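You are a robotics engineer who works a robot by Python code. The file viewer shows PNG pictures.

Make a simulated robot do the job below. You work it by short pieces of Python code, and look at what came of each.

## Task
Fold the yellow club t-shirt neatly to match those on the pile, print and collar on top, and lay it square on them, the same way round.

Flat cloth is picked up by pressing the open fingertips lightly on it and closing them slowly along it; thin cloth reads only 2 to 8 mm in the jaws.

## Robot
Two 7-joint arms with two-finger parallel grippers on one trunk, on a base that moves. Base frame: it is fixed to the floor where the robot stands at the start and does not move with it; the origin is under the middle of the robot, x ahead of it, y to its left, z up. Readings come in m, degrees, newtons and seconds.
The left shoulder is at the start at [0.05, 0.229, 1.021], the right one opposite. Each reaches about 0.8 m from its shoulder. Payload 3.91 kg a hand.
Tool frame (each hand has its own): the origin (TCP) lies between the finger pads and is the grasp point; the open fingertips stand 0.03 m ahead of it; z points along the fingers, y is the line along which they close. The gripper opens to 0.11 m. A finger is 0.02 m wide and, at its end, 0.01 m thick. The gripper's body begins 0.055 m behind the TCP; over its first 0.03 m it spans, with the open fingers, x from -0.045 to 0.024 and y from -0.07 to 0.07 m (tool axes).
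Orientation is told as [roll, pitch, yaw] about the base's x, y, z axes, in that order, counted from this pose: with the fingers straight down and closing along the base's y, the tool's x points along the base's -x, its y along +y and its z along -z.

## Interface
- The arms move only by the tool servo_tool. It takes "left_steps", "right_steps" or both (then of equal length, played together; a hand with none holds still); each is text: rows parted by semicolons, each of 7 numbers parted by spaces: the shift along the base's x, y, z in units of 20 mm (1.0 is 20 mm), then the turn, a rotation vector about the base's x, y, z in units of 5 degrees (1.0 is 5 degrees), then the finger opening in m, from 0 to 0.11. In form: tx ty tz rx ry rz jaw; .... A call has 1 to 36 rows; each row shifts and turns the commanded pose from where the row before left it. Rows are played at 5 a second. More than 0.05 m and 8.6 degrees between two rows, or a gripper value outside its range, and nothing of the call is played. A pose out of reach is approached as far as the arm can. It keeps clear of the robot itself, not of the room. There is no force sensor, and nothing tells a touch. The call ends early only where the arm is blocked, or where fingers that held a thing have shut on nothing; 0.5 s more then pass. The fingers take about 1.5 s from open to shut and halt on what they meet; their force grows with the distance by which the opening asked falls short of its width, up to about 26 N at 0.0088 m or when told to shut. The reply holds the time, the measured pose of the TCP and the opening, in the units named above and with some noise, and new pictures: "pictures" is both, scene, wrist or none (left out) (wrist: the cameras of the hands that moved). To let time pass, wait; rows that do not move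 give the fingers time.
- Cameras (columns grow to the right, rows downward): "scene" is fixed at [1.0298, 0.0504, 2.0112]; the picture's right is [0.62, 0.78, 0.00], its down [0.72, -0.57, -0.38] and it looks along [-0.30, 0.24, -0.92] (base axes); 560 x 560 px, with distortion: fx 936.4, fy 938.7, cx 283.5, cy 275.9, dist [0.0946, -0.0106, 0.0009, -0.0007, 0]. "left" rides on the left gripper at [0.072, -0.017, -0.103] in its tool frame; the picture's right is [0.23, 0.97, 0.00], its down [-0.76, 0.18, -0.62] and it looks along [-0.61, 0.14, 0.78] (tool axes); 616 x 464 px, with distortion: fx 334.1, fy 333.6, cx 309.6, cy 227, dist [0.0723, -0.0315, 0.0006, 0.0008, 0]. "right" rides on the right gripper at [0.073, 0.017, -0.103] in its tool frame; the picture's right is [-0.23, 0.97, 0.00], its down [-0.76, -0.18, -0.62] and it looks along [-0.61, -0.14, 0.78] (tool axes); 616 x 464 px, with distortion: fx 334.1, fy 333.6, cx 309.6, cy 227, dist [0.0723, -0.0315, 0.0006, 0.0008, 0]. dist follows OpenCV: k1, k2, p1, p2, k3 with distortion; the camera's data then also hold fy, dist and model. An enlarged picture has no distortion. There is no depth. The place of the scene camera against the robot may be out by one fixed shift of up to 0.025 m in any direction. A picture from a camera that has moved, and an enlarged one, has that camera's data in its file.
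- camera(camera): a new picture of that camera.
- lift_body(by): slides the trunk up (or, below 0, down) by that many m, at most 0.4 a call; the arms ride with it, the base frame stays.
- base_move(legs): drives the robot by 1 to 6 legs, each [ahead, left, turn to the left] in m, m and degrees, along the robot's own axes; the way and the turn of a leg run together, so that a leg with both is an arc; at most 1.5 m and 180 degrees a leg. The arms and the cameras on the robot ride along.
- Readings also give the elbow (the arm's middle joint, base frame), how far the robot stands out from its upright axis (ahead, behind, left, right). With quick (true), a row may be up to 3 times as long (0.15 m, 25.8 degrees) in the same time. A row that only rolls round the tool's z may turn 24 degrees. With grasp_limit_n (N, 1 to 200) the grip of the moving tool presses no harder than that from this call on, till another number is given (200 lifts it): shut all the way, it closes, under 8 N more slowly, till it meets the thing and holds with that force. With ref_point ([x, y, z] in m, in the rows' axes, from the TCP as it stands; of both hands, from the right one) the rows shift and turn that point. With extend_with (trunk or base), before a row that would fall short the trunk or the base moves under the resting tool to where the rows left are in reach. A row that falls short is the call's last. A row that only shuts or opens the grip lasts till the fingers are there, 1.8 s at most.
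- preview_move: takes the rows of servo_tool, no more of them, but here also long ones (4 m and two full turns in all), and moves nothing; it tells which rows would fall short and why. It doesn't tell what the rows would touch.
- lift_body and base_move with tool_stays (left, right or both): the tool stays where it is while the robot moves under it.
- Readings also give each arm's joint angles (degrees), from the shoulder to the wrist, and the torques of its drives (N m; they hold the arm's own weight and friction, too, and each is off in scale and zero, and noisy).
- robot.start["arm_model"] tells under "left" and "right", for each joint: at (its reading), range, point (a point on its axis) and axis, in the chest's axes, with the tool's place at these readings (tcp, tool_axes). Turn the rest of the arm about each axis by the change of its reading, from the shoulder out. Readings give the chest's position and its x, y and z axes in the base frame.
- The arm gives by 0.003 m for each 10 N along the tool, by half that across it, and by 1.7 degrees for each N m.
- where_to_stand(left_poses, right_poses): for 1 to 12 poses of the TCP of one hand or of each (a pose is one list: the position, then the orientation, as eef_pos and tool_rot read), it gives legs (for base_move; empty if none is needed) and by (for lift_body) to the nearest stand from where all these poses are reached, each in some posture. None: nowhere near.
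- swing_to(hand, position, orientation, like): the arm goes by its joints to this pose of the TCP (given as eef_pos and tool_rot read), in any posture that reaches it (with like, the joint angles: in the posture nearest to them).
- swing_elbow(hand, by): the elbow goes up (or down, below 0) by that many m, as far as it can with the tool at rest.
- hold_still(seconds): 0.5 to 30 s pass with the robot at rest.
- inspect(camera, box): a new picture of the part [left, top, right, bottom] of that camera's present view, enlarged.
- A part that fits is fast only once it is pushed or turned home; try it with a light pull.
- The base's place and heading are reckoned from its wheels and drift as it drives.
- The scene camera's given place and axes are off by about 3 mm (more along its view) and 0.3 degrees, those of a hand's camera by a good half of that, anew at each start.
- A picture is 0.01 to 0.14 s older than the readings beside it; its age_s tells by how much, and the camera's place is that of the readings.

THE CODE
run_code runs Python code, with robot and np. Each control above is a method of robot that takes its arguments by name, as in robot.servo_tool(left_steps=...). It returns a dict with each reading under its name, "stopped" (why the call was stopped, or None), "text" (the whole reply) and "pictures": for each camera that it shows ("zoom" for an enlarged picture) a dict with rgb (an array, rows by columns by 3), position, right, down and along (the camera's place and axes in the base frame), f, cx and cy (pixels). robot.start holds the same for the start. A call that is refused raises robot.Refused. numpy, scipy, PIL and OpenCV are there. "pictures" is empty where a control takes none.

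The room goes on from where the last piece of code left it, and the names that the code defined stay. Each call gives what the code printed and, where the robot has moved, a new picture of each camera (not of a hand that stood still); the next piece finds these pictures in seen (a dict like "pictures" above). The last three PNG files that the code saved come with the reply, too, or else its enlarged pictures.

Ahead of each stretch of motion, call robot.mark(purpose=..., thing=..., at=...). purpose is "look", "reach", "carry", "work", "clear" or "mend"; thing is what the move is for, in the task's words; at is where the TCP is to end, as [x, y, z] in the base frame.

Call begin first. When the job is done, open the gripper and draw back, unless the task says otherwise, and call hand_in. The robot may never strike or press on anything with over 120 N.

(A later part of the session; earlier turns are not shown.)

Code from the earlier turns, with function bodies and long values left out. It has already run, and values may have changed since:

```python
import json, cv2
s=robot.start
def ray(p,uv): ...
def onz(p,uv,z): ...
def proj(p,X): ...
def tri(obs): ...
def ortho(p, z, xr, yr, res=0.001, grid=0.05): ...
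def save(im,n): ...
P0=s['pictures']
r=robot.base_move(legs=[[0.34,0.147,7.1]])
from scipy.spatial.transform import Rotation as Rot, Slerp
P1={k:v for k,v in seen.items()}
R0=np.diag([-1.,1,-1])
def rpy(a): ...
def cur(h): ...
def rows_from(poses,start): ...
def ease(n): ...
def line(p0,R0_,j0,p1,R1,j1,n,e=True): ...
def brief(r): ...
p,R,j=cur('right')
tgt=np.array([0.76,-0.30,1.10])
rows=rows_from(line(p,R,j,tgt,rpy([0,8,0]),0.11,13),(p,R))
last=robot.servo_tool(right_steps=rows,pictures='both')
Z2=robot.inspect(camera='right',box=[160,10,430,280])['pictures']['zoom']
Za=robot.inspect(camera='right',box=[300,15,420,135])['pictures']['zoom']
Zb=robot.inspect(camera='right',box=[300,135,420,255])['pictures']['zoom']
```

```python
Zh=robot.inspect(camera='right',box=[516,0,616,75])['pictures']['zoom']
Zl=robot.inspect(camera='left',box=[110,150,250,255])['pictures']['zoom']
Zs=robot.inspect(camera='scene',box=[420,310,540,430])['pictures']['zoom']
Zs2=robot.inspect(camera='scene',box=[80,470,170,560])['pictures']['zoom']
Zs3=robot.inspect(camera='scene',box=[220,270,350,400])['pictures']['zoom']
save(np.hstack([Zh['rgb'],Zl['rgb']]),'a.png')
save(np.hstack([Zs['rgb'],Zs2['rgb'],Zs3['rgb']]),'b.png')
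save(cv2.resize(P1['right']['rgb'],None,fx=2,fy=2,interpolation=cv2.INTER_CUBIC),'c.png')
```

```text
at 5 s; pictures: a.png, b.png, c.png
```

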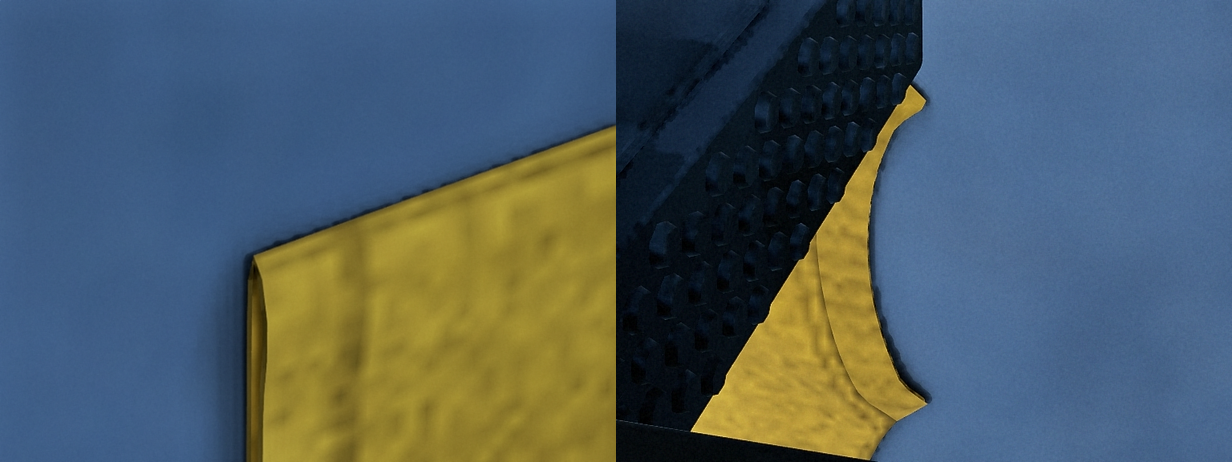

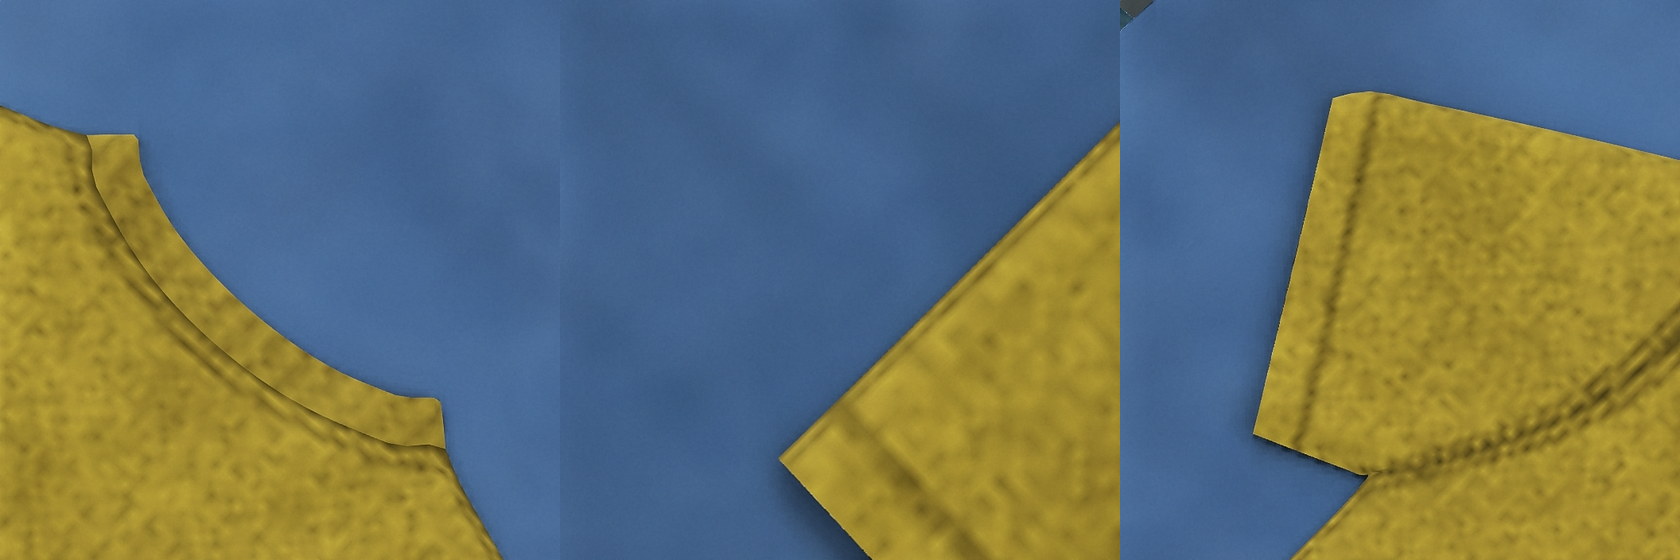

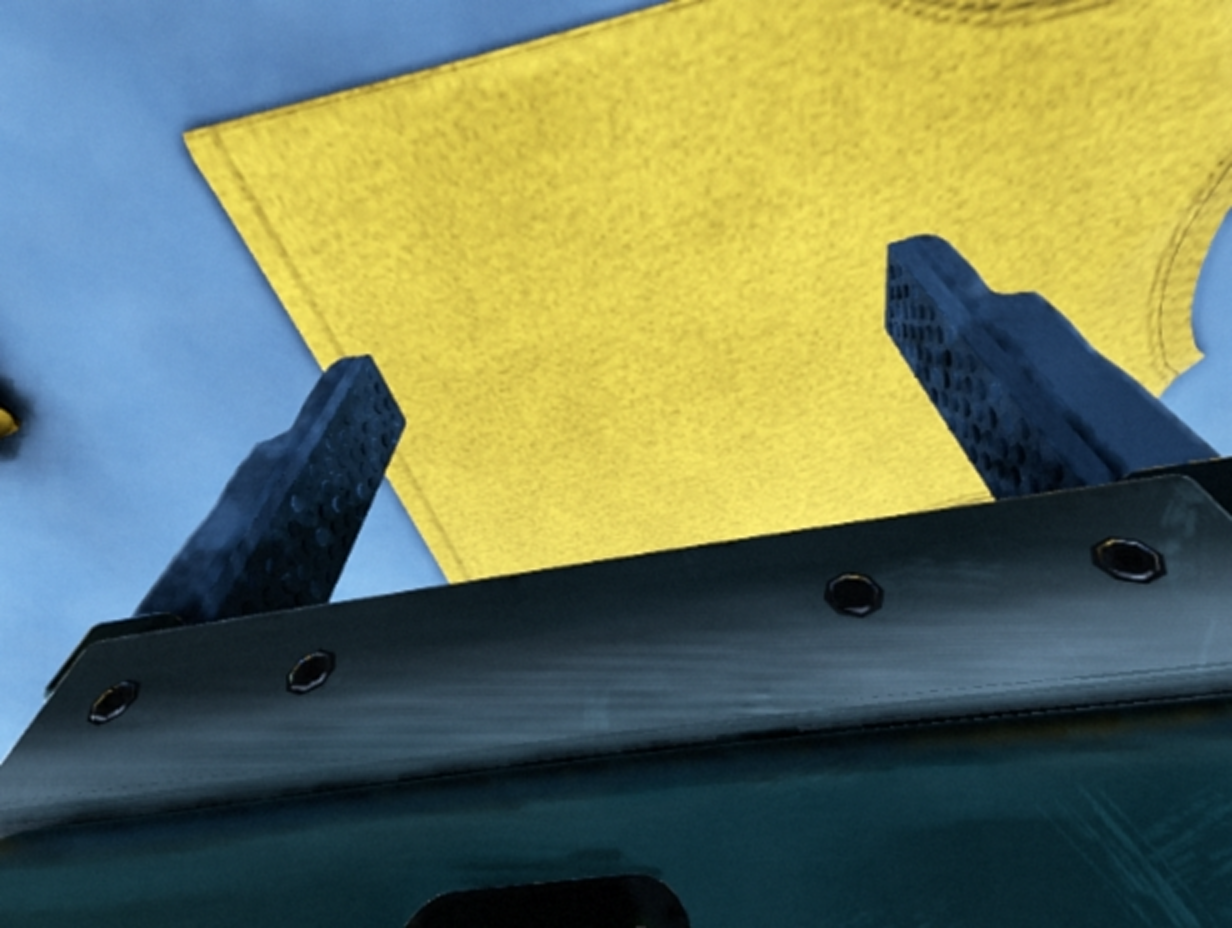

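```python
hem=[(P1['right'],(91.5,66.3)),(Zh,(254,256))]
print('hem RR',tri(hem)); print('hem all',tri(hem+[(Zs2,(779-560,459))]))
n2=[(P1['right'],(601.5,177.5)),(Zl,(927-616,403))]
print('n2 RL',tri(n2)); print('n2 all',tri(n2+[(Zs,(438,399))]))
print('n1',tri([(Zl,(926-616,101)),(Zs,(136,136))]))
for z in (0.775,0.78,0.785):
    print(z,'hem',onz(P1['right'],(91.5,66.3),z).round(4),onz(Zh,(254,256),z).round(4),onz(Zs2,(219,459),z).round(4))
    print(z,'n2',onz(P1['right'],(601.5,177.5),z).round(4),onz(Zl,(311,403),z).round(4),onz(Zs,(438,399),z).round(4))
    print(z,'n1',onz(Zl,(310,101),z).round(4),onz(Zs,(136,136),z).round(4))
    print(z,'sl',onz(P0['left'],(243.2,220.5+9),z).round(4),onz(Zs3,(213,98),z).round(4))
    print(z,'sl2',onz(P0['right'],(588.5,202),z).round(4),onz(Zs3,(133,434),z).round(4))
AM=s['arm_model']
def fk(h,q,full=False):
    m=AM[h];R=np.eye(3);t=np.zeros(3);pts=[];axs=[]
    for i in range(7):
        a=np.array(m['axis'][i]);a=a/np.linalg.norm(a);p=np.array(m['point'][i])
        pts.append(R@p+t);axs.append(R@a)
        Ri=Rot.from_rotvec(a*np.radians(q[i]-m['at'][i])).as_matrix()
        t=R@(p-Ri@p)+t;R=R@Ri
    P=R@np.array(m['tcp'])+t;T=R@np.array(m['tool_axes']).T
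    return (P,T,np.array(pts),np.array(axs)) if full else (P,T)
def chest(r=None):
    r=r or last
    return np.array(r['chest position']),np.array(r['chest axes']).T
c,C=chest()
for h in('left','right'):
    P,T=fk(h,last[h+'_joint angles']);print(h,c+C@P,last[h+'_eef_pos'],Rot.from_matrix(C@T@R0).as_euler('xyz',degrees=True))
    P,T,pts,axs=fk(h,[0]*7,True);print(pts.round(3),axs.round(2),P.round(3),T.round(2))
```

```text
hem RR (array([ 0.7806971 , -0.02291168,  0.78583389]), [np.float64(0.003075471650363954), np.float64(0.003075471650363754)])
hem all (array([ 0.78207798, -0.02385648,  0.78446688]), [np.float64(0.001959227580470917), np.float64(0.004486562254678525), np.float64(0.0027390258549376957)])
n2 RL (array([0.96588813, 0.5089292 , 0.77257569]), [np.float64(0.0008664659563072641), np.float64(0.0008664659563073322)])
n2 all (array([0.96052018, 0.5061951 , 0.77686884]), [np.float64(0.0022299997804720658), np.float64(0.004053179490765878), np.float64(0.0038181201859331894)])
n1 (array([0.84540044, 0.4923126 , 0.77598602]), [np.float64(0.0030210804388378265), np.float64(0.0030210804388380186)])
0.775 hem [[ 0.7858 -0.03    0.775 ]] [[ 0.7795 -0.0171  0.775 ]] [[ 0.7826 -0.0258  0.775 ]]
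0.775 n2 [[0.9632 0.5061 0.775 ]] [[0.9647 0.5094 0.775 ]] [[0.9573 0.5045 0.775 ]]
0.775 n1 [[0.8481 0.4944 0.775 ]] [[0.8437 0.49   0.775 ]]
0.775 sl [[0.6443 0.3455 0.775 ]] [[0.6352 0.3374 0.775 ]]
0.775 sl2 [[0.7207 0.2528 0.775 ]] [[0.7099 0.2466 0.775 ]]
0.78 hem [[ 0.7849 -0.0269  0.78  ]] [[ 0.7786 -0.0199  0.78  ]] [[ 0.7836 -0.0255  0.78  ]]
0.78 n2 [[0.9598 0.5017 0.78  ]] [[0.9598 0.5102 0.78  ]] [[0.9576 0.5027 0.78  ]]
0.78 n1 [[0.8448 0.4955 0.78  ]] [[0.8444 0.4882 0.78  ]]
0.78 sl [[0.6401 0.3458 0.78  ]] [[0.6368 0.3363 0.78  ]]
0.78 sl2 [[0.7163 0.2489 0.78  ]] [[0.7112 0.2459 0.78  ]]
0.785 hem [[ 0.784  -0.0238  0.785 ]] [[ 0.7777 -0.0228  0.785 ]] [[ 0.7846 -0.0252  0.785 ]]
0.785 n2 [[0.9564 0.4973 0.785 ]] [[0.9549 0.5111 0.785 ]] [[0.9579 0.5008 0.785 ]]
0.785 n1 [[0.8414 0.4965 0.785 ]] [[0.8452 0.4864 0.785 ]]
0.785 sl [[0.6359 0.3462 0.785 ]] [[0.6384 0.3351 0.785 ]]
0.785 sl2 [[0.7119 0.245  0.785 ]] [[0.7125 0.2451 0.785 ]]
left [0.66462664 0.5980024  1.04550338] [0.6651, 0.5979, 1.0459] [0.1068534  0.20544937 7.24714991]
[[ 0.05   0.165  0.   ]
 [ 0.05   0.229  0.   ]
 [ 0.05   0.229 -0.093]
 [ 0.07   0.229 -0.31 ]
 [ 0.05   0.229 -0.406]
 [ 0.05   0.229 -0.61 ]
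 [ 0.05   0.229 -0.665]] [[ 0. -1.  0.]
 [ 1.  0.  0.]
 [ 0.  0.  1.]
 [-0. -1.  0.]
 [-0. -0.  1.]
 [ 0. -1.  0.]
 [ 0.  0.  1.]] [ 0.05   0.229 -0.8  ] [[-1. -0. -0.]
 [ 0.  1. -0.]
 [-0. -0. -1.]]
right [ 0.76126629 -0.27782603  1.09628523] [0.7614, -0.2778, 1.0964] [0.03970096 7.6547446  0.30712007]
[[ 0.05  -0.165  0.   ]
 [ 0.05  -0.229  0.   ]
 [ 0.05  -0.229 -0.093]
 [ 0.07  -0.229 -0.31 ]
 [ 0.05  -0.229 -0.406]
 [ 0.05  -0.229 -0.61 ]
 [ 0.05  -0.229 -0.665]] [[ 0. -1.  0.]
 [-1.  0. -0.]
 [ 0.  0. -1.]
 [-0. -1. -0.]
 [-0.  0. -1.]
 [-0. -1. -0.]
 [-0.  0. -1.]] [ 0.05  -0.229 -0.8  ] [[-1. -0. -0.]
 [-0.  1.  0.]
 [ 0.  0. -1.]]
at 5 s; pictures: none, as the robot has not moved
```

```python
from scipy.optimize import least_squares
def rot_a(a,th):
    K=np.array([[0,-a[2],a[1]],[a[2],0,-a[0]],[-a[1],a[0],0]]);return np.eye(3)+np.sin(th)*K+(1-np.cos(th))*K@K
MOD={h:(np.array(AM[h]['axis'])/np.linalg.norm(AM[h]['axis'],axis=1,keepdims=True),np.array(AM[h]['point']),np.array(AM[h]['at']),np.array(AM[h]['tcp']),Rot.from_matrix(np.array(AM[h]['tool_axes']).T).as_matrix(),np.array(AM[h]['range'])) for h in AM}
def fk(h,q,full=False):
    A,Pn,at,tcp,TA,_=MOD[h];R=np.eye(3);t=np.zeros(3);pts=[];axs=[]
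    for i in range(7):
        pts.append(R@Pn[i]+t);axs.append(R@A[i])
        Ri=rot_a(A[i],np.radians(q[i]-at[i]));t=R@(Pn[i]-Ri@Pn[i])+t;R=R@Ri
    P=R@tcp+t;T=R@TA
    return (P,T,np.array(pts),np.array(axs)) if full else (P,T)
def ik(h,P,T,q0,it=60):
    q=np.array(q0,float);rg=MOD[h][5]
    for k in range(it):
        p,t,pts,axs=fk(h,q,True)
        e=np.r_[P-p,0.3*Rot.from_matrix(T@t.T).as_rotvec()]
        if np.linalg.norm(e)<2e-4:break
        J=np.vstack([np.cross(axs,p-pts).T,0.3*axs.T]);free=np.ones(7)
        for _ in range(3):
            Jf=J*free;dq=np.degrees(Jf.T@np.linalg.solve(Jf@Jf.T+1e-4*np.eye(6),e))
            bad=((q<=rg[:,0]+1e-6)&(dq<0))|((q>=rg[:,1]-1e-6)&(dq>0))
            if not bad.any():break
            free[bad]=0
        dq*=min(1,15/max(1e-9,abs(dq).max()));q=np.clip(q+dq,rg[:,0],rg[:,1])
    return q,np.linalg.norm(e)
def margin(h,q):
    rg=MOD[h][5];return min((q-rg[:,0]).min(),(rg[:,1]-q).min())
def sols(h,P,ang,n=40,seed=0):
    rs=np.random.RandomState(seed);rg=MOD[h][5];out=[]
    T=rpy(ang).as_matrix()@R0
    for k in range(n):
        q,e=ik(h,np.array(P),T,rs.uniform(rg[:,0],rg[:,1]))
        if e<1e-3: out.append(q)
    return out
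for h,P,ang in [('left',[0.37,0.10,-0.21],[0,0,-90]),('left',[0.37,0.10,-0.21],[0,0,90]),('right',[0.46,-0.23,-0.21],[0,0,90]),('right',[0.46,-0.23,-0.21],[0,0,-90])]:
    print(h,P,ang)
    S=sols(h,P,ang)
    S.sort(key=lambda q:(np.sign(q[5]),np.sign(q[2]),fk(h,q,True)[2][3][2]))
    for q in S: print('  ',q.round(0),'elb',fk(h,q,True)[2][3].round(2),'m',round(margin(h,q)))
```

```text
left [0.37, 0.1, -0.21] [0, 0, -90]
   [  58.   29.  -59.  119.   71. -115.  -12.] elb [ 0.29  0.36 -0.14] m 0
   [  60.   30.  -61.  119.   72. -113.  -12.] elb [ 0.29  0.37 -0.13] m 2
   [  61.   31.  -62.  119.   73. -112.  -11.] elb [ 0.3   0.37 -0.13] m 3
   [ 78.  35. -81. 119. -97.  96. 172.] elb [ 0.31  0.39 -0.05] m 0
   [ 126.   21. -135.  119.  -68.   51.  166.] elb [0.3  0.33 0.16] m 6
   [ 136.    9. -147.  119.  -51.   37.  155.] elb [0.27 0.27 0.21] m 0
left [0.37, 0.1, -0.21] [0, 0, 90]
   [  58.   29.  -58.  119.   71. -115.  167.] elb [ 0.29  0.36 -0.14] m 0
   [  61.   31.  -62.  119.   73. -112.  169.] elb [ 0.3   0.37 -0.13] m 3
   [  68.   33.  -70.  119.   77. -105.  170.] elb [ 0.3   0.38 -0.1 ] m 2
   [  58.   29.  -58.  119. -109.  115.  -13.] elb [ 0.29  0.36 -0.14] m 0
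   [  58.   29.  -59.  119. -109.  115.  -12.] elb [ 0.29  0.36 -0.14] m 0
   [  58.   29.  -59.  119. -109.  115.  -12.] elb [ 0.29  0.37 -0.14] m 0
   [  59.   29.  -59.  119. -109.  114.  -12.] elb [ 0.29  0.37 -0.14] m 1
   [ 74.  35. -77. 119. -99. 100.  -8.] elb [ 0.31  0.39 -0.07] m 15
   [ 106.   33. -111.  119.  -84.   73.   -8.] elb [0.31 0.38 0.07] m 25
   [ 133.   13. -143.  119.  -58.   42.  -20.] elb [0.28 0.29 0.2 ] m 4
   [ 134.   12. -144.  119.  -56.   40.  -22.] elb [0.28 0.28 0.2 ] m 3
right [0.46, -0.23, -0.21] [0, 0, 90]
   [  53.   40.  -44.  103.   66. -114.  -43.] elb [ 0.26 -0.42 -0.13] m 1
   [  56.   42.  -47.  103.   68. -112.  -42.] elb [ 0.26 -0.43 -0.12] m 3
   [  56.   42.  -47.  103.   68. -112.  -42.] elb [ 0.26 -0.43 -0.12] m 3
   [  56.   42.  -48.  103.   69. -111.  -42.] elb [ 0.26 -0.43 -0.12] m 4
   [ 71.  49. -68. 103.  79. -99. -39.] elb [ 0.26 -0.45 -0.07] m 16
   [-54. 144.  36. 103. 115. -57. -44.] elb [ 0.27 -0.4   0.14] m 3
   [-52. 147.  32. 103. 119. -54. -46.] elb [ 0.27 -0.39  0.15] m 0
   [-52. 147.  32. 103. 119. -54. -46.] elb [ 0.27 -0.39  0.15] m 0
   [-52. 147.  32. 103. 119. -54. -46.] elb [ 0.27 -0.39  0.15] m 0
   [ 87.  51. -89. 103. -92.  89. 143.] elb [ 0.26 -0.46 -0.01] m 26
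   [ 123.   38. -140.  103.  -68.   60.  137.] elb [ 0.27 -0.41  0.12] m 7
   [ 125.   36. -143.  103.  -65.   57.  136.] elb [ 0.27 -0.4   0.14] m 4
   [-66. 135.  54. 103. -77.  69. 141.] elb [ 0.27 -0.44  0.08] m 0
   [-59. 140.  44. 103. -71.  62. 139.] elb [ 0.27 -0.42  0.11] m 7
   [-52. 147.  32. 103. -61.  54. 134.] elb [ 0.27 -0.39  0.15] m 0
right [0.46, -0.23, -0.21] [0, 0, -90]
   [  53.   40.  -43.  103.   65. -115.  136.] elb [ 0.26 -0.42 -0.14] m 0
   [  54.   41.  -45.  103.   66. -114.  137.] elb [ 0.26 -0.42 -0.13] m 1
   [  54.   41.  -45.  103.   67. -113.  137.] elb [ 0.26 -0.42 -0.13] m 2
   [  55.   41.  -46.  103.   67. -113.  137.] elb [ 0.26 -0.42 -0.13] m 2
   [  55.   42.  -47.  103.   68. -112.  137.] elb [ 0.26 -0.42 -0.13] m 3
   [  60.   44.  -53.  103.   72. -108.  139.] elb [ 0.26 -0.43 -0.11] m 7
   [ 124.   38. -140.  103.  112.  -59.  137.] elb [ 0.27 -0.41  0.13] m 7
   [-66. 135.  54. 103. 103. -69. 141.] elb [ 0.27 -0.44  0.08] m 0
   [  53.   40.  -43.  103. -115.  115.  -44.] elb [ 0.26 -0.42 -0.14] m 0
   [  53.   40.  -43.  103. -115.  115.  -44.] elb [ 0.26 -0.42 -0.14] m 0
   [  53.   40.  -43.  103. -115.  115.  -44.] elb [ 0.26 -0.42 -0.14] m 0
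   [  53.   40.  -43.  103. -114.  114.  -44.] elb [ 0.26 -0.42 -0.14] m 1
   [  55.   41.  -46.  103. -112.  112.  -43.] elb [ 0.26 -0.42 -0.13] m 3
   [ 112.   46. -123.  103.  -78.   71.  -39.] elb [ 0.27 -0.44  0.08] m 24
   [ 126.   35. -145.  103.  -64.   56.  -45.] elb [ 0.27 -0.4   0.14] m 2
   [ 128.   34. -147.  103.  -62.   54.  -46.] elb [ 0.27 -0.39  0.15] m 0
at 5 s; pictures: none, as the robot has not moved
```

```python
TH=7.2
Cz=Rot.from_euler('z',TH,degrees=True).as_matrix()
O=np.array([0.315,0.165,0.])
def W(x,y,z): return O+Cz@np.array([x,y,z])      # table-aligned frame -> base frame
def Wi(P): return (np.array(P)-O)@Cz
def RW(roll,pitch,yaw): return Rot.from_euler('z',TH,degrees=True)*rpy([roll,pitch,yaw])
p,R,j=cur('right')
def prev(h,wps):
    p,R,j=cur(h)
    return robot.preview_move(**{h+'_steps':rows_from([(a,b,0.04) for a,b in wps],(p,R))})['text']
a=(W(0.46,-0.23,0.9),RW(0,0,-90))
for y in (-0.1,0.0,0.1):
  for z in (0.81,0.95):
    print(y,z,prev('right',[a,(W(0.4,y,z),RW(0,0,-90))]+[(W(x,y,z),RW(0,0,-90)) for x in (0.3,0.27,0.24,0.21,0.18,0.15)]))
print(prev('right',[a]+[(W(x,-0.23,0.805),RW(0,0,-90)) for x in (0.6,0.62,0.64,0.65,0.66,0.67)]))
# pile corner heights from the first view
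for uv in [(400,180),(365,235),(340,272)]:
    px=(120+uv[0]/616*150,230+uv[1]/616*150 -1.2)
    print(uv,[onz(P0['right'],px,z).round(3)[0] for z in (0.78,0.8,0.82,0.84)])
print('top corner',[onz(Z2,(389,39),z).round(3)[0] for z in (0.78,0.8,0.82,0.84)])
print('low corner',[onz(Z2,(397,34),z).round(3)[0] for z in (0.78,0.8,0.82,0.84)])
print('shoulder',tri([(Z2,(497,335)),(P1['right'],(9,212))]))
```

```text
-0.1 0.81 right hand would fall short: row 6, 7, 8 (row 6: joint 4 at its end (1 is at the shoulder); short by 0.025 m and 0.0 degrees; no clear posture reaches the last pose from here; it does with the base -0.1 m ahead and 0.0 to the left; with extend_with the robot looks for a place from which the rows are in reach)
-0.1 0.95 right hand would fall short: row 7, 8 (row 7: the arm would meet the robot's body; short by 0.031 m and 0.0 degrees; no clear posture reaches the last pose from here; it does with the base -0.1 m ahead and 0.0 to the left; with extend_with the robot looks for a place from which the rows are in reach)
0.0 0.81 right hand would fall short: row 7, 8 (row 7: the arm would meet the robot's body; short by 0.023 m and 0.0 degrees; no clear posture reaches the last pose from here; it does with the base -0.071 m ahead and 0.071 to the left; with extend_with the robot looks for a place from which the rows are in reach)
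0.0 0.95 right hand would fall short: row 6, 7, 8 (row 6: the arm would meet the robot's body; short by 0.004 m and 0.0 degrees; no clear posture reaches the last pose from here; it does with the base -0.071 m ahead and 0.071 to the left; with extend_with the robot looks for a place from which the rows are in reach)
0.1 0.81 right hand would fall short: row 7, 8 (row 7: the arm would meet the robot's body; short by 0.024 m and 0.0 degrees; no clear posture reaches the last pose from here; it does with the base -0.071 m ahead and 0.071 to the left; with extend_with the robot looks for a place from which the rows are in reach)
0.1 0.95 right hand would fall short: row 6, 7, 8 (row 6: the arm would meet the robot's body; short by 0.005 m and 0.0 degrees; no clear posture reaches the last pose from here; it does with the base -0.071 m ahead and 0.071 to the left; with extend_with the robot looks for a place from which the rows are in reach)
right hand would fall short: row 7 (row 7: the arm is stretched; short by 0.01 m and 0.0 degrees; no clear posture reaches the last pose from here; it does with the base 0.1 m ahead and 0.0 to the left; it does with the tool turned by [24.0, -18.0, 0.0] degrees about the base axes; with extend_with the robot looks for a place from which the rows are in reach)
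(400, 180) [array([ 0.735, -0.246,  0.78 ]), array([ 0.717, -0.233,  0.8  ]), array([ 0.698, -0.221,  0.82 ]), array([ 0.679, -0.208,  0.84 ])]
(365, 235) [array([ 0.761, -0.271,  0.78 ]), array([ 0.74 , -0.256,  0.8  ]), array([ 0.72 , -0.242,  0.82 ]), array([ 0.7  , -0.228,  0.84 ])]
(340, 272) [array([ 0.778, -0.289,  0.78 ]), array([ 0.757, -0.273,  0.8  ]), array([ 0.736, -0.258,  0.82 ]), array([ 0.715, -0.243,  0.84 ])]
top corner [array([ 0.718, -0.241,  0.78 ]), array([ 0.717, -0.242,  0.8  ]), array([ 0.717, -0.243,  0.82 ]), array([ 0.716, -0.244,  0.84 ])]
low corner [array([ 0.716, -0.235,  0.78 ]), array([ 0.716, -0.237,  0.8  ]), array([ 0.715, -0.238,  0.82 ]), array([ 0.714, -0.239,  0.84 ])]
shoulder (array([ 0.93047297, -0.19436215,  0.80098837]), [np.float64(0.0034114442909589367), np.float64(0.003411444290958878)])
at 5 s; pictures: scene
```

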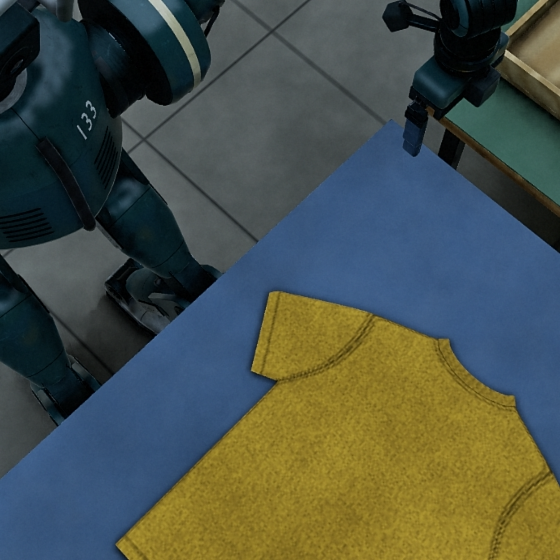

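```python
def play(L=None,Rr=None,pictures='both',check=True,**kw):
    global last
    a={}
    if L is not None: a['left_steps']=rows_from(L,CMD['left'])
    if Rr is not None: a['right_steps']=rows_from(Rr,CMD['right'])
    if check:
        t=robot.preview_move(**a)['text']
        if 'short' in t and 'would fall short' in t:
            print('NOT PLAYED:',t);return None
    last=robot.servo_tool(pictures=pictures,**a,**kw)
    if L is not None: CMD['left']=L[-1][:2]
    if Rr is not None: CMD['right']=Rr[-1][:2]
    brief(last)
    for h in('left','right'):
        p,R,j=cur(h);print(h,'W',Wi(p).round(4),'err mm',((p-CMD[h][0])@Cz*1000).round(1),'deg',np.degrees((R*CMD[h][1].inv()).as_rotvec()).round(1))
    return last
def sync(*hs):
    for h in hs or ('left','right'): CMD[h]=cur(h)[:2]
CMD={};sync()
for n,X in dict(hem=[0.782,-0.024,0.78],tip=[0.638,0.343,0.78],cuff2=[0.713,0.247,0.78],n1=[0.845,0.494,0.78],n2=[0.960,0.508,0.78]).items(): print(n,Wi(X).round(4))
p,R,j=cur('right')
robot.mark(purpose="reach",thing="near hem corner of the yellow t-shirt",at=list(W(0.46,-0.226,0.88)))
r=play(Rr=line(p,R,0.11,[0.772,-0.185,1.05],rpy([0,0,-45]),0.10,8,e=False))
```

```text
hem [ 0.4396 -0.246   0.78  ]
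tip [0.3428 0.1361 0.78  ]
cuff2 [0.4051 0.0315 0.78  ]
n1 [0.5671 0.26   0.78  ]
n2 [0.6829 0.2595 0.78  ]
t 7.5 stopped None
left [0.6651, 0.5977, 1.046] [0.1, 0.1, 7.3] w 0.11 elb [0.3739, 0.6549, 1.1911] q [-16.9, 124.2, 31.3, 95.2, 123.6, -96.6, 21.7] tq [8.12, 7.86, 5.57, -3.11, 0.08, 0.02, -0.03]
right [0.7724, -0.1847, 1.0495] [-0.1, 0.0, -45.1] w 0.1015 elb [0.517, -0.3119, 1.147] q [148.9, 63.1, -127.7, 91.0, -65.8, 106.5, -104.7] tq [7.79, -8.2, 6.21, -1.98, 0.19, -0.08, 0.06]
base [0.3134, 0.1642, 7.2] chest [0.3151, 0.1648, 1.0211]
left W [0.4016 0.3854 1.046 ] err mm [-0.  -0.2  0.1] deg [0. 0. 0.]
right W [ 0.41   -0.4043  1.0495] err mm [ 0.4  0.2 -0.5] deg [-0.1  0.1 -0.1]
at 7 s; pictures: scene, right
```

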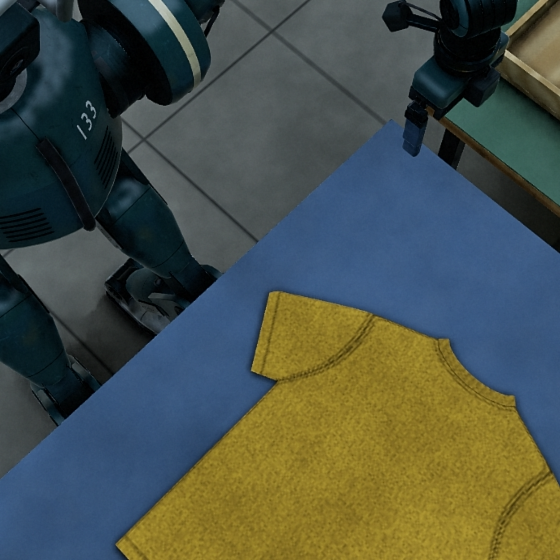

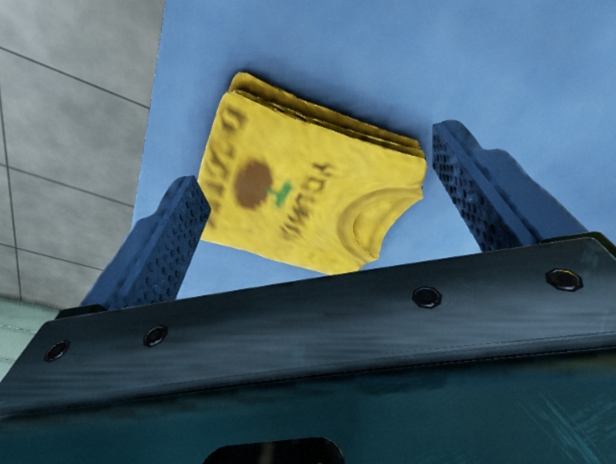

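```python
P3=dict(seen)
Z3=robot.inspect(camera='right',box=[165,60,465,285])['pictures']['zoom']
Z3b=robot.inspect(camera='right',box=[200,60,320,150])['pictures']['zoom']
Z3c=robot.inspect(camera='right',box=[320,110,440,200])['pictures']['zoom']
def big(im,f=2): return cv2.resize(im,None,fx=f,fy=f,interpolation=cv2.INTER_CUBIC)
save(big(Z3['rgb']),'a.png');save(np.hstack([Z3b['rgb'],Z3c['rgb']]),'b.png')
```

```text
at 7 s; pictures: a.png, b.png
```

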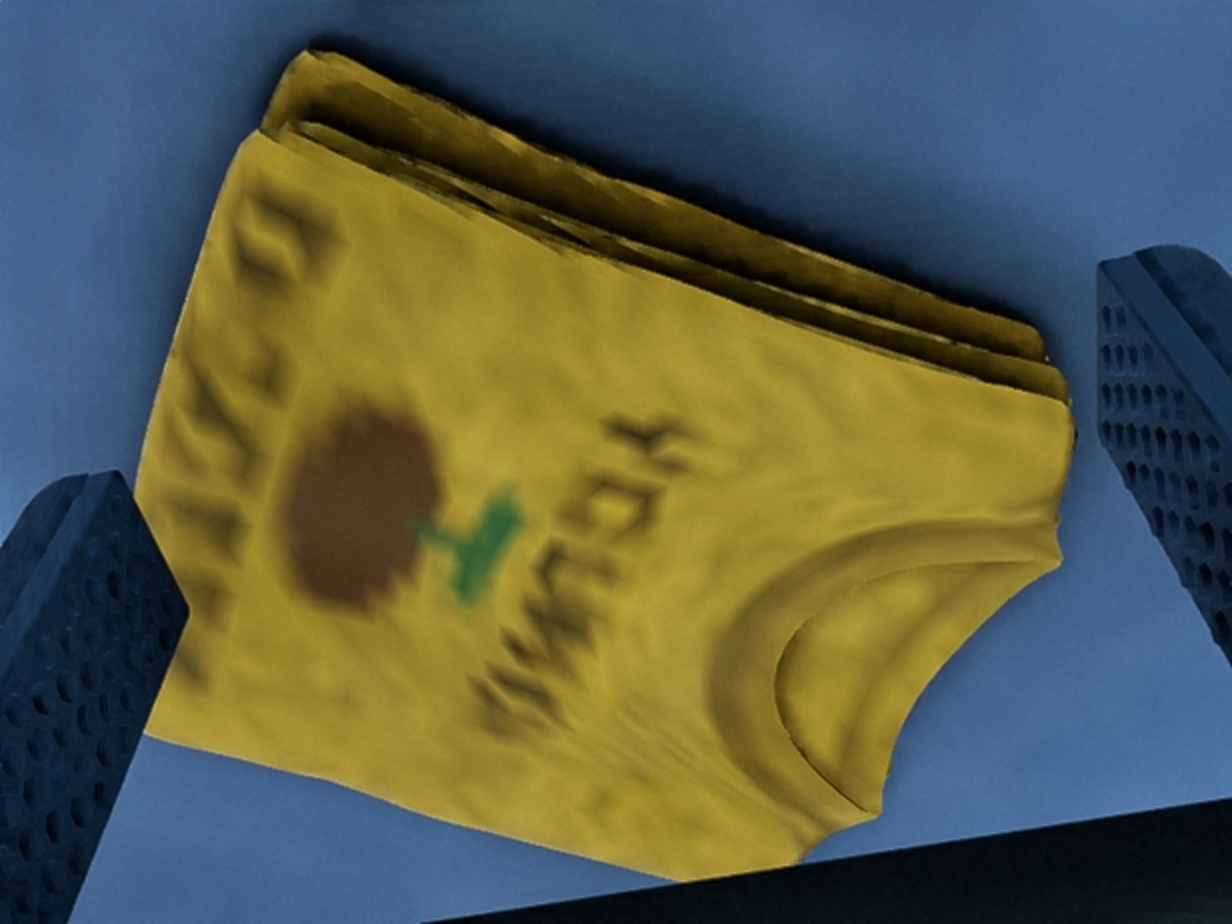

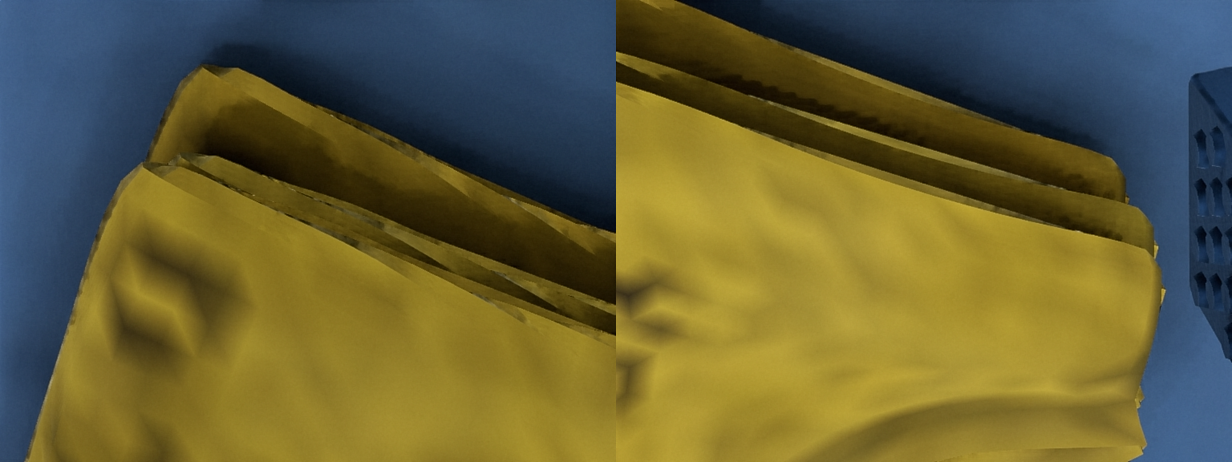

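```python
m={'tipL':((902,764),(1060,564)),'tipR':((648,846),(878,814)),'green':((613,458),(483,541)),'Y':((787,474),(660,432)),'cornerNL':((776,74),(258,130)),'shL':((995,668),(1068,404)),'brown':((570,352),(360,505))}
for n,(a,b) in m.items():
    X,e=tri([(Z2,(a[0]/2-.25,a[1]/2-.25)),(Z3,(b[0]/2-.25,b[1]/2-.25))]);print(n,X.round(4),Wi(X).round(4),np.round(e,4))
def orthoW(p,z,xr,yr,res=0.001,grid=0.05):
    q=dict(p);q['position']=Wi(p['position'])
    for k in('right','down','along'): q[k]=np.array(p[k])@Cz
    return ortho(q,z,xr,yr,res,grid)
save(np.hstack([orthoW(Z2,0.835,(0.3,0.65),(-0.7,-0.38),0.0005),orthoW(Z3,0.835,(0.3,0.65),(-0.7,-0.38),0.0005)]),'a.png')
```

```text
tipL [ 0.9537 -0.236   0.8288] [ 0.5834 -0.4779  0.8288] [0.0015 0.0015]
tipR [ 0.9756 -0.3416  0.8238] [ 0.5919 -0.5854  0.8238] [0.0014 0.0014]
green [ 0.8145 -0.3161  0.8261] [ 0.4353 -0.5399  0.8261] [0.001 0.001]
Y [ 0.834  -0.2601  0.8291] [ 0.4616 -0.4868  0.8291] [0.0037 0.0037]
cornerNL [ 0.7166 -0.244   0.8308] [ 0.3472 -0.4561  0.8308] [0.0017 0.0017]
shL [ 0.9194 -0.1982  0.83  ] [ 0.5541 -0.4361  0.83  ] [0.0022 0.0022]
brown [ 0.7784 -0.3206  0.8306] [ 0.3989 -0.5399  0.8306] [0.0023 0.0023]
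at 7 s; pictures: a.png
```

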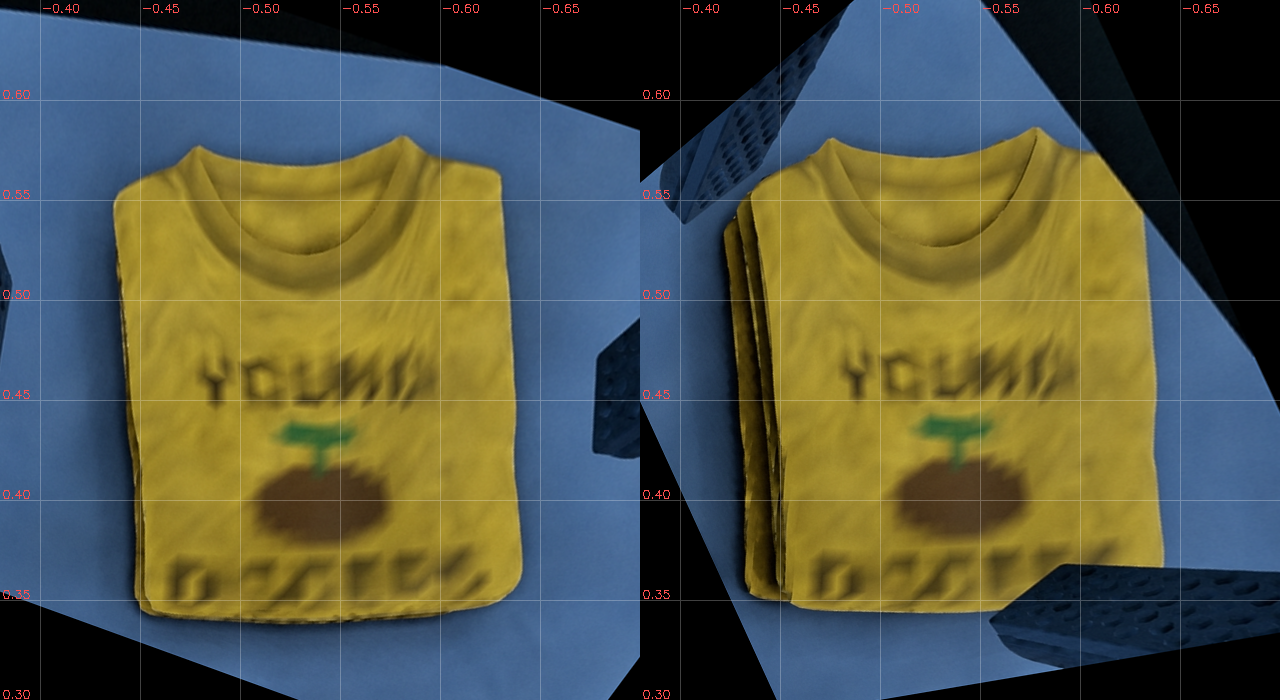

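```python
p,R=CMD['right']
r=play(Rr=line(p,R,0.10,W(0.467,-0.226,0.865),RW(0,0,-90),0.04,10),pictures='wrist')
P4r=r['pictures']['right']
c,C=chest()
tp=W(0.38,0.128,0.90);tR=RW(0,0,-90)
qL,e=ik('left',C.T@(tp-c),C.T@tR.as_matrix()@R0,[88,40,-85,118,85,-98,-8]);print(qL.round(0),e)
q0=np.array(last['left_joint angles'])
for t in np.linspace(0,1,9):
    P,T,pts,_=fk('left',q0+(qL-q0)*t,True);print(Wi(c+C@P).round(3),'z-axis',(T[:,2]).round(2),'elbow',Wi(c+C@pts[3]).round(2))
```

```text
t 10.0 stopped None
left [0.6651, 0.5977, 1.0461] [0.1, 0.1, 7.3] w 0.11 elb [0.3739, 0.6549, 1.1911] q [-16.9, 124.3, 31.3, 95.2, 123.6, -96.6, 21.7] tq [8.06, 8.45, 5.87, -2.96, 0.04, 0.04, 0.01]
right [0.8064, -0.0008, 0.8648] [0.1, -0.2, -83.0] w 0.0401 elb [0.6261, -0.2279, 1.1331] q [120.9, 43.1, -125.5, 101.3, -70.3, 73.6, -41.4] tq [12.54, -1.97, 6.6, -1.02, 0.11, -0.12, 0.04]
base [0.3134, 0.1642, 7.2] chest [0.315, 0.1648, 1.0208]
left W [0.4016 0.3854 1.0461] err mm [-0.  -0.2  0.2] deg [0. 0. 0.]
right W [ 0.4667 -0.2261  0.8648] err mm [-0.3 -0.1 -0.2] deg [-0.2 -0.1 -0.2]
[  92.   40.  -79.  117.   97. -100.  -12.] 4.117960099985328e-05
[0.402 0.385 1.046] z-axis [-0.  0. -1.] elbow [0.12 0.48 1.19]
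[0.37  0.437 1.018] z-axis [ 0.02 -0.09 -1.  ] elbow [0.08 0.51 1.15]
[0.352 0.452 0.973] z-axis [ 0.02 -0.2  -0.98] elbow [0.06 0.53 1.1 ]
[0.353 0.431 0.928] z-axis [ 0.   -0.31 -0.95] elbow [0.06 0.54 1.04]
[0.367 0.38  0.895] z-axis [-0.04 -0.39 -0.92] elbow [0.1  0.53 0.99]
[0.384 0.312 0.881] z-axis [-0.09 -0.4  -0.91] elbow [0.15 0.52 0.96]
[0.392 0.239 0.883] z-axis [-0.12 -0.34 -0.93] elbow [0.2  0.49 0.96]
[0.39  0.174 0.892] z-axis [-0.1  -0.2  -0.97] elbow [0.26 0.46 0.99]
[0.38  0.128 0.9  ] z-axis [ 0.  0. -1.] elbow [0.3  0.41 1.03]
at 10 s; pictures: scene, right
```

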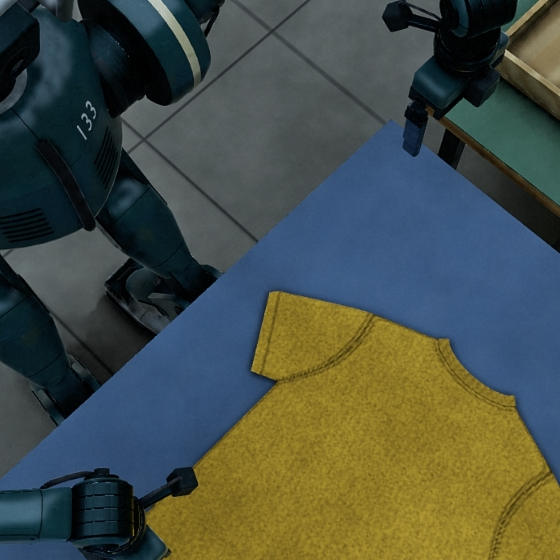

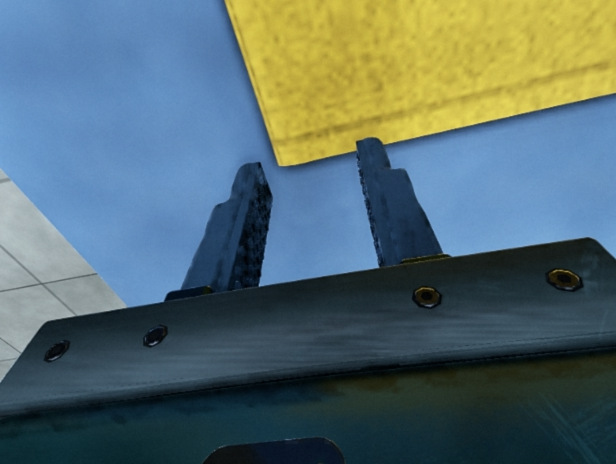

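```python
robot.mark(purpose="reach",thing="near sleeve of the yellow t-shirt",at=list(tp))
last=robot.swing_to(hand='left',position=list(tp),orientation=[0,0,-82.8],like=list(qL));brief(last);sync('left')
P4l=robot.camera(camera='left')['pictures']['left']
Z4r=robot.inspect(camera='right',box=[220,100,400,235])['pictures']['zoom']
Z4l=robot.inspect(camera='left',box=[200,40,440,220])['pictures']['zoom']
save(np.hstack([Z4r['rgb'],Z4l['rgb']]),'a.png')
```

```text
t 14.3 stopped None
left [0.6765, 0.3399, 0.9002] [0.0, 0.0, -83.0] w 0.11 elb [0.563, 0.6111, 1.028] q [90.8, 39.6, -77.2, 117.1, 96.7, -101.5, -11.9] tq [11.86, -0.81, 6.48, -0.65, 0.13, -0.08, 0.05]
right [0.8064, -0.0008, 0.8653] [0.1, -0.1, -82.9] w 0.0401 elb [0.6261, -0.229, 1.133] q [121.1, 43.1, -125.5, 101.3, -70.2, 73.8, -41.6] tq [11.93, -1.89, 6.1, -1.38, 0.1, -0.16, 0.08]
base [0.3134, 0.1642, 7.2] chest [0.3152, 0.1648, 1.0201]
at 14 s; pictures: scene, left, a.png
```

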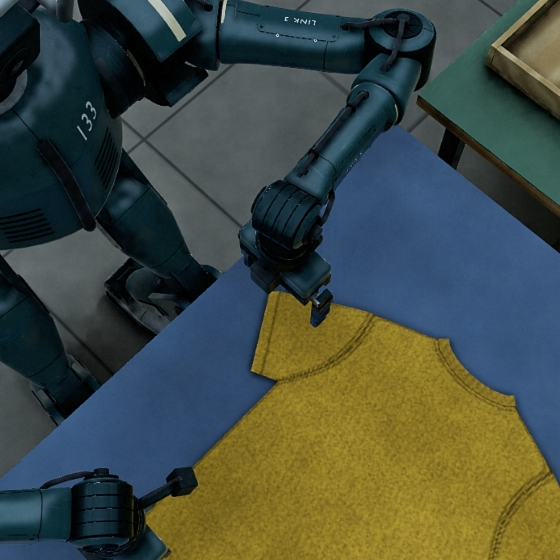

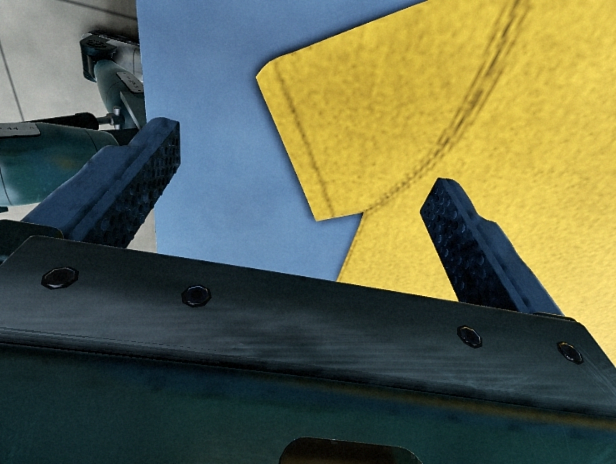

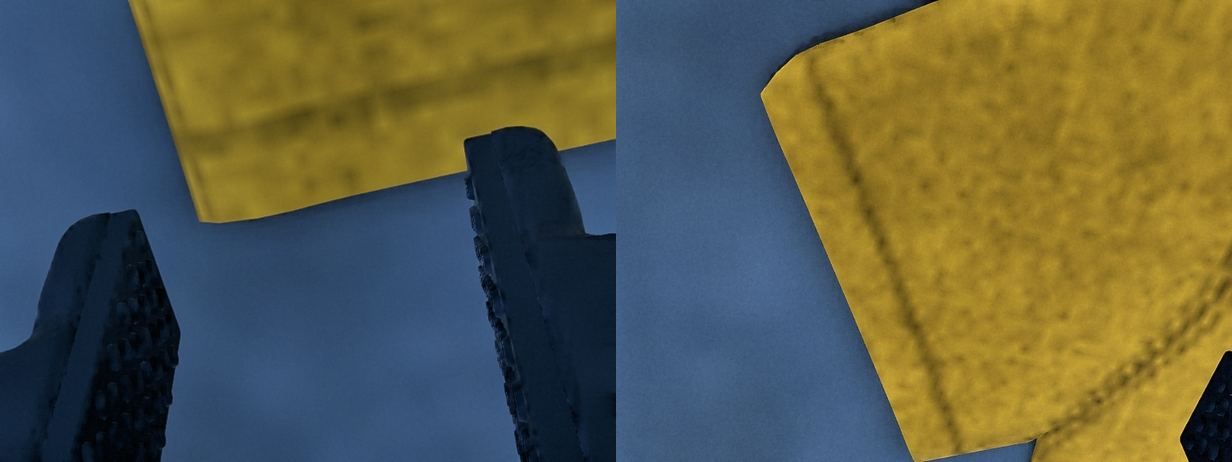

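```python
hem=[(P1['right'],(91.5,66.3)),(Zh,(254,256)),(Z4r,(200,221))]
X,e=tri(hem);print('hem',Wi(X).round(4),np.round(e,4))
X,e=tri(hem[1:]);print('hem',Wi(X).round(4),np.round(e,4))
X,e=tri([(P0['left'],(170+300/616*150,225-56.25+248/616*150)),(Z4l,(761-616,94))]);print('tip',Wi(X).round(4),np.round(e,4))
X,e=tri([(P0['right'],(588.5,202)),(P4l,(315,221))]);print('cuff2',Wi(X).round(4),np.round(e,4))
for z in (0.772,0.777,0.782):
    print(z,Wi(onz(Z4r,(200,221),z)).round(4),Wi(onz(Z4l,(145,94),z)).round(4),Wi(onz(P4l,(315,221),z)).round(4),Wi(onz(P4l,(363,212),z)).round(4),'edge',Wi(onz(P4l,[(138,10),(157,245)],z)).round(4))
    print('   scene',Wi(onz(Zs2,(219,459),z)).round(4),Wi(onz(Zs3,(213,98),z)).round(4),Wi(onz(Zs3,(133,434),z)).round(4),Wi(onz(Zs3,(247,476),z)).round(4))
    print('   edge from P0 left',Wi(onz(P0['left'],[(20,167),(200,182),(400,200)],z)).round(4)[:,0],'P0 right',Wi(onz(P0['right'],[(20,278),(300,192),(600,100)],z)).round(4)[:,0],'P2',Wi(onz(Z2,[(2,49),(107,0)],z)).round(4)[:,0],'P3',Wi(onz(P3['right'],[(163,10),(135,210)],z)).round(4)[:,0])
save(np.hstack([orthoW(P4l,0.778,(0.25,0.6),(-0.05,0.22),0.0005),orthoW(P4r,0.778,(0.25,0.6),(-0.35,-0.12),0.0005)]),'a.png')
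```

```text
hem [ 0.4399 -0.2449  0.7844] [0.0022 0.0043 0.0024]
hem [ 0.4391 -0.2443  0.7826] [0.0032 0.0032]
tip [0.3446 0.1373 0.7805] [0.0013 0.0013]
cuff2 [0.4078 0.0331 0.78  ] [0.0007 0.0007]
0.772 [[ 0.4396 -0.251   0.772 ]] [[0.3439 0.1335 0.772 ]] [[0.4087 0.0277 0.772 ]] [[0.4464 0.0464 0.772 ]] edge [[ 0.274   0.153   0.772 ]
 [ 0.2741 -0.0321  0.772 ]]
   scene [[ 0.4394 -0.248   0.772 ]] [[0.3384 0.1318 0.772 ]] [[0.4013 0.0321 0.772 ]] [[0.437  0.0477 0.772 ]]
   edge from P0 left [0.2805 0.278  0.2784] P0 right [0.2792 0.2786 0.281 ] P2 [0.2673 0.2674] P3 [0.269  0.2717]
0.777 [[ 0.4407 -0.2485  0.777 ]] [[0.3444 0.1349 0.777 ]] [[0.4078 0.0314 0.777 ]] [[0.4446 0.0497 0.777 ]] edge [[ 0.2759  0.1541  0.777 ]
 [ 0.2761 -0.0271  0.777 ]]
   scene [[ 0.4404 -0.2478  0.777 ]] [[0.3398 0.1304 0.777 ]] [[0.4025 0.0311 0.777 ]] [[0.4381 0.0467 0.777 ]]
   edge from P0 left [0.2773 0.2749 0.2753] P0 right [0.2762 0.2757 0.278 ] P2 [0.268  0.2681] P3 [0.2704 0.2731]
0.782 [[ 0.4419 -0.246   0.782 ]] [[0.3448 0.1363 0.782 ]] [[0.4068 0.0351 0.782 ]] [[0.4429 0.053  0.782 ]] edge [[ 0.2779  0.1551  0.782 ]
 [ 0.278  -0.022   0.782 ]]
   scene [[ 0.4414 -0.2476  0.782 ]] [[0.3413 0.1291 0.782 ]] [[0.4037 0.0302 0.782 ]] [[0.4391 0.0456 0.782 ]]
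   edge from P0 left [0.2742 0.2717 0.2721] P0 right [0.2733 0.2727 0.2751] P2 [0.2687 0.2688] P3 [0.2719 0.2745]
at 14 s; pictures: a.png
```

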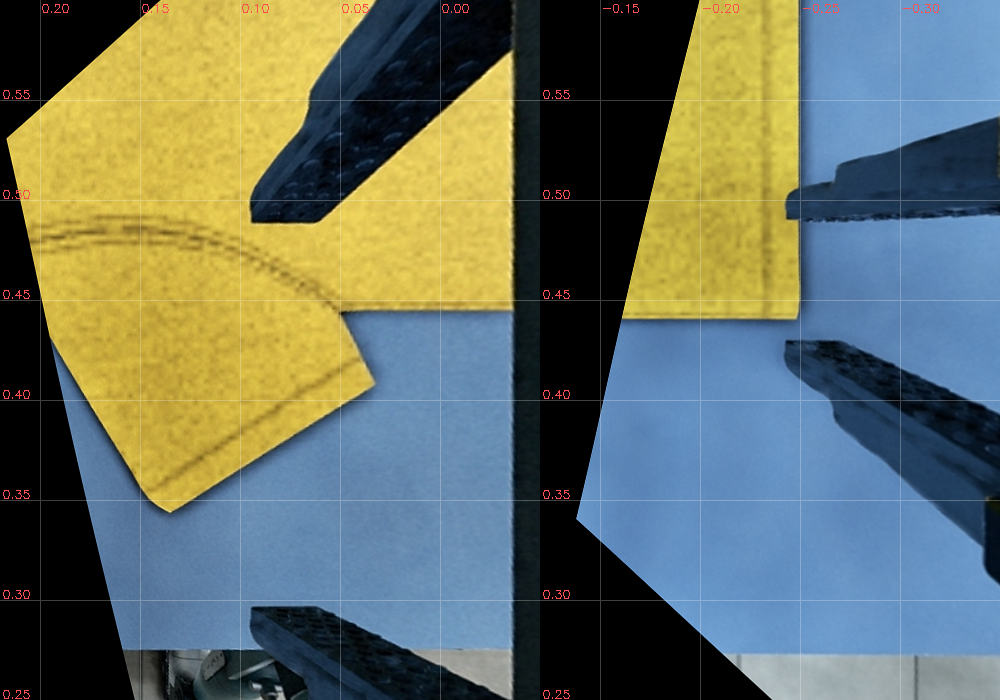

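```python
def force(h,r=None,ref=None):
    r=r or last;c,C=chest(r)
    p,t,pts,axs=fk(h,r[h+'_joint angles'],True)
    J=np.cross(axs,p-pts)  # 7x3
    d=np.array(r[h+'_joint torques'])-np.array(ref[h+'_joint torques'])
    jz=J[:,2]
    return -(d@jz)/(jz@jz)
Y90=RW(0,0,-90)
gl=np.array([0.378,0.130]);gr=np.array([0.468,-0.226])
robot.mark(purpose="reach",thing="near sleeve and near hem corner of the yellow t-shirt",at=list(W(*gl,0.807)))
L=line(*CMD['left'],0.11,W(*gl,0.815),Y90,0.04,7);Rr=line(*CMD['right'],0.04,W(*gr,0.815),Y90,0.04,7)
r0=play(L,Rr,pictures='none')
r1=play([(W(*gl,0.8085),Y90,0.04)],[(W(*gr,0.8085),Y90,0.04)])
print([force(h,r1,r0) for h in('left','right')])
```

```text
t 16.2 stopped None
left [0.6736, 0.3411, 0.8143] [0.0, 0.1, -82.7] w 0.0396 elb [0.5549, 0.6162, 0.9852] q [81.2, 41.1, -83.2, 119.3, 84.7, -94.2, -12.2] tq [11.54, 0.16, 6.53, 0.44, 0.12, -0.03, -0.08]
right [0.8077, -0.0007, 0.8152] [0.1, -0.1, -82.9] w 0.0401 elb [0.638, -0.2251, 1.111] q [115.3, 42.5, -127.1, 101.3, -74.8, 68.3, -40.1] tq [12.19, -2.18, 5.93, -1.16, 0.1, -0.05, 0.07]
base [0.3134, 0.1642, 7.2] chest [0.3152, 0.1648, 1.0201]
left W [0.3778 0.1298 0.8143] err mm [-0.2 -0.2 -0.7] deg [0.1 0.  0.1]
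right W [ 0.468  -0.2261  0.8152] err mm [ 0.  -0.1  0.2] deg [-0.1 -0.1 -0.1]
t 16.7 stopped None
left [0.6735, 0.341, 0.8119] [0.1, 0.0, -82.7] w 0.0398 elb [0.554, 0.616, 0.9831] q [80.8, 41.1, -83.4, 119.2, 84.2, -93.9, -12.3] tq [8.64, 0.21, 3.8, 0.53, -0.02, 0.15, -0.07]
right [0.8074, -0.0007, 0.8106] [0.3, -0.2, -82.9] w 0.0401 elb [0.6389, -0.224, 1.1088] q [114.6, 42.4, -127.2, 101.2, -75.4, 67.7, -39.9] tq [11.05, -1.98, 5.07, -0.27, 0.06, -0.21, 0.13]
base [0.3134, 0.1642, 7.2] chest [0.3143, 0.1647, 1.0204]
left W [0.3777 0.1297 0.8119] err mm [-0.3 -0.3  3.4] deg [ 0.  -0.1  0.1]
right W [ 0.4677 -0.2261  0.8106] err mm [-0.3 -0.1  2.1] deg [-0.2 -0.3 -0.1]
[np.float64(9.031210212291727), np.float64(3.01978020707689)]
at 17 s; pictures: scene, right, left
```

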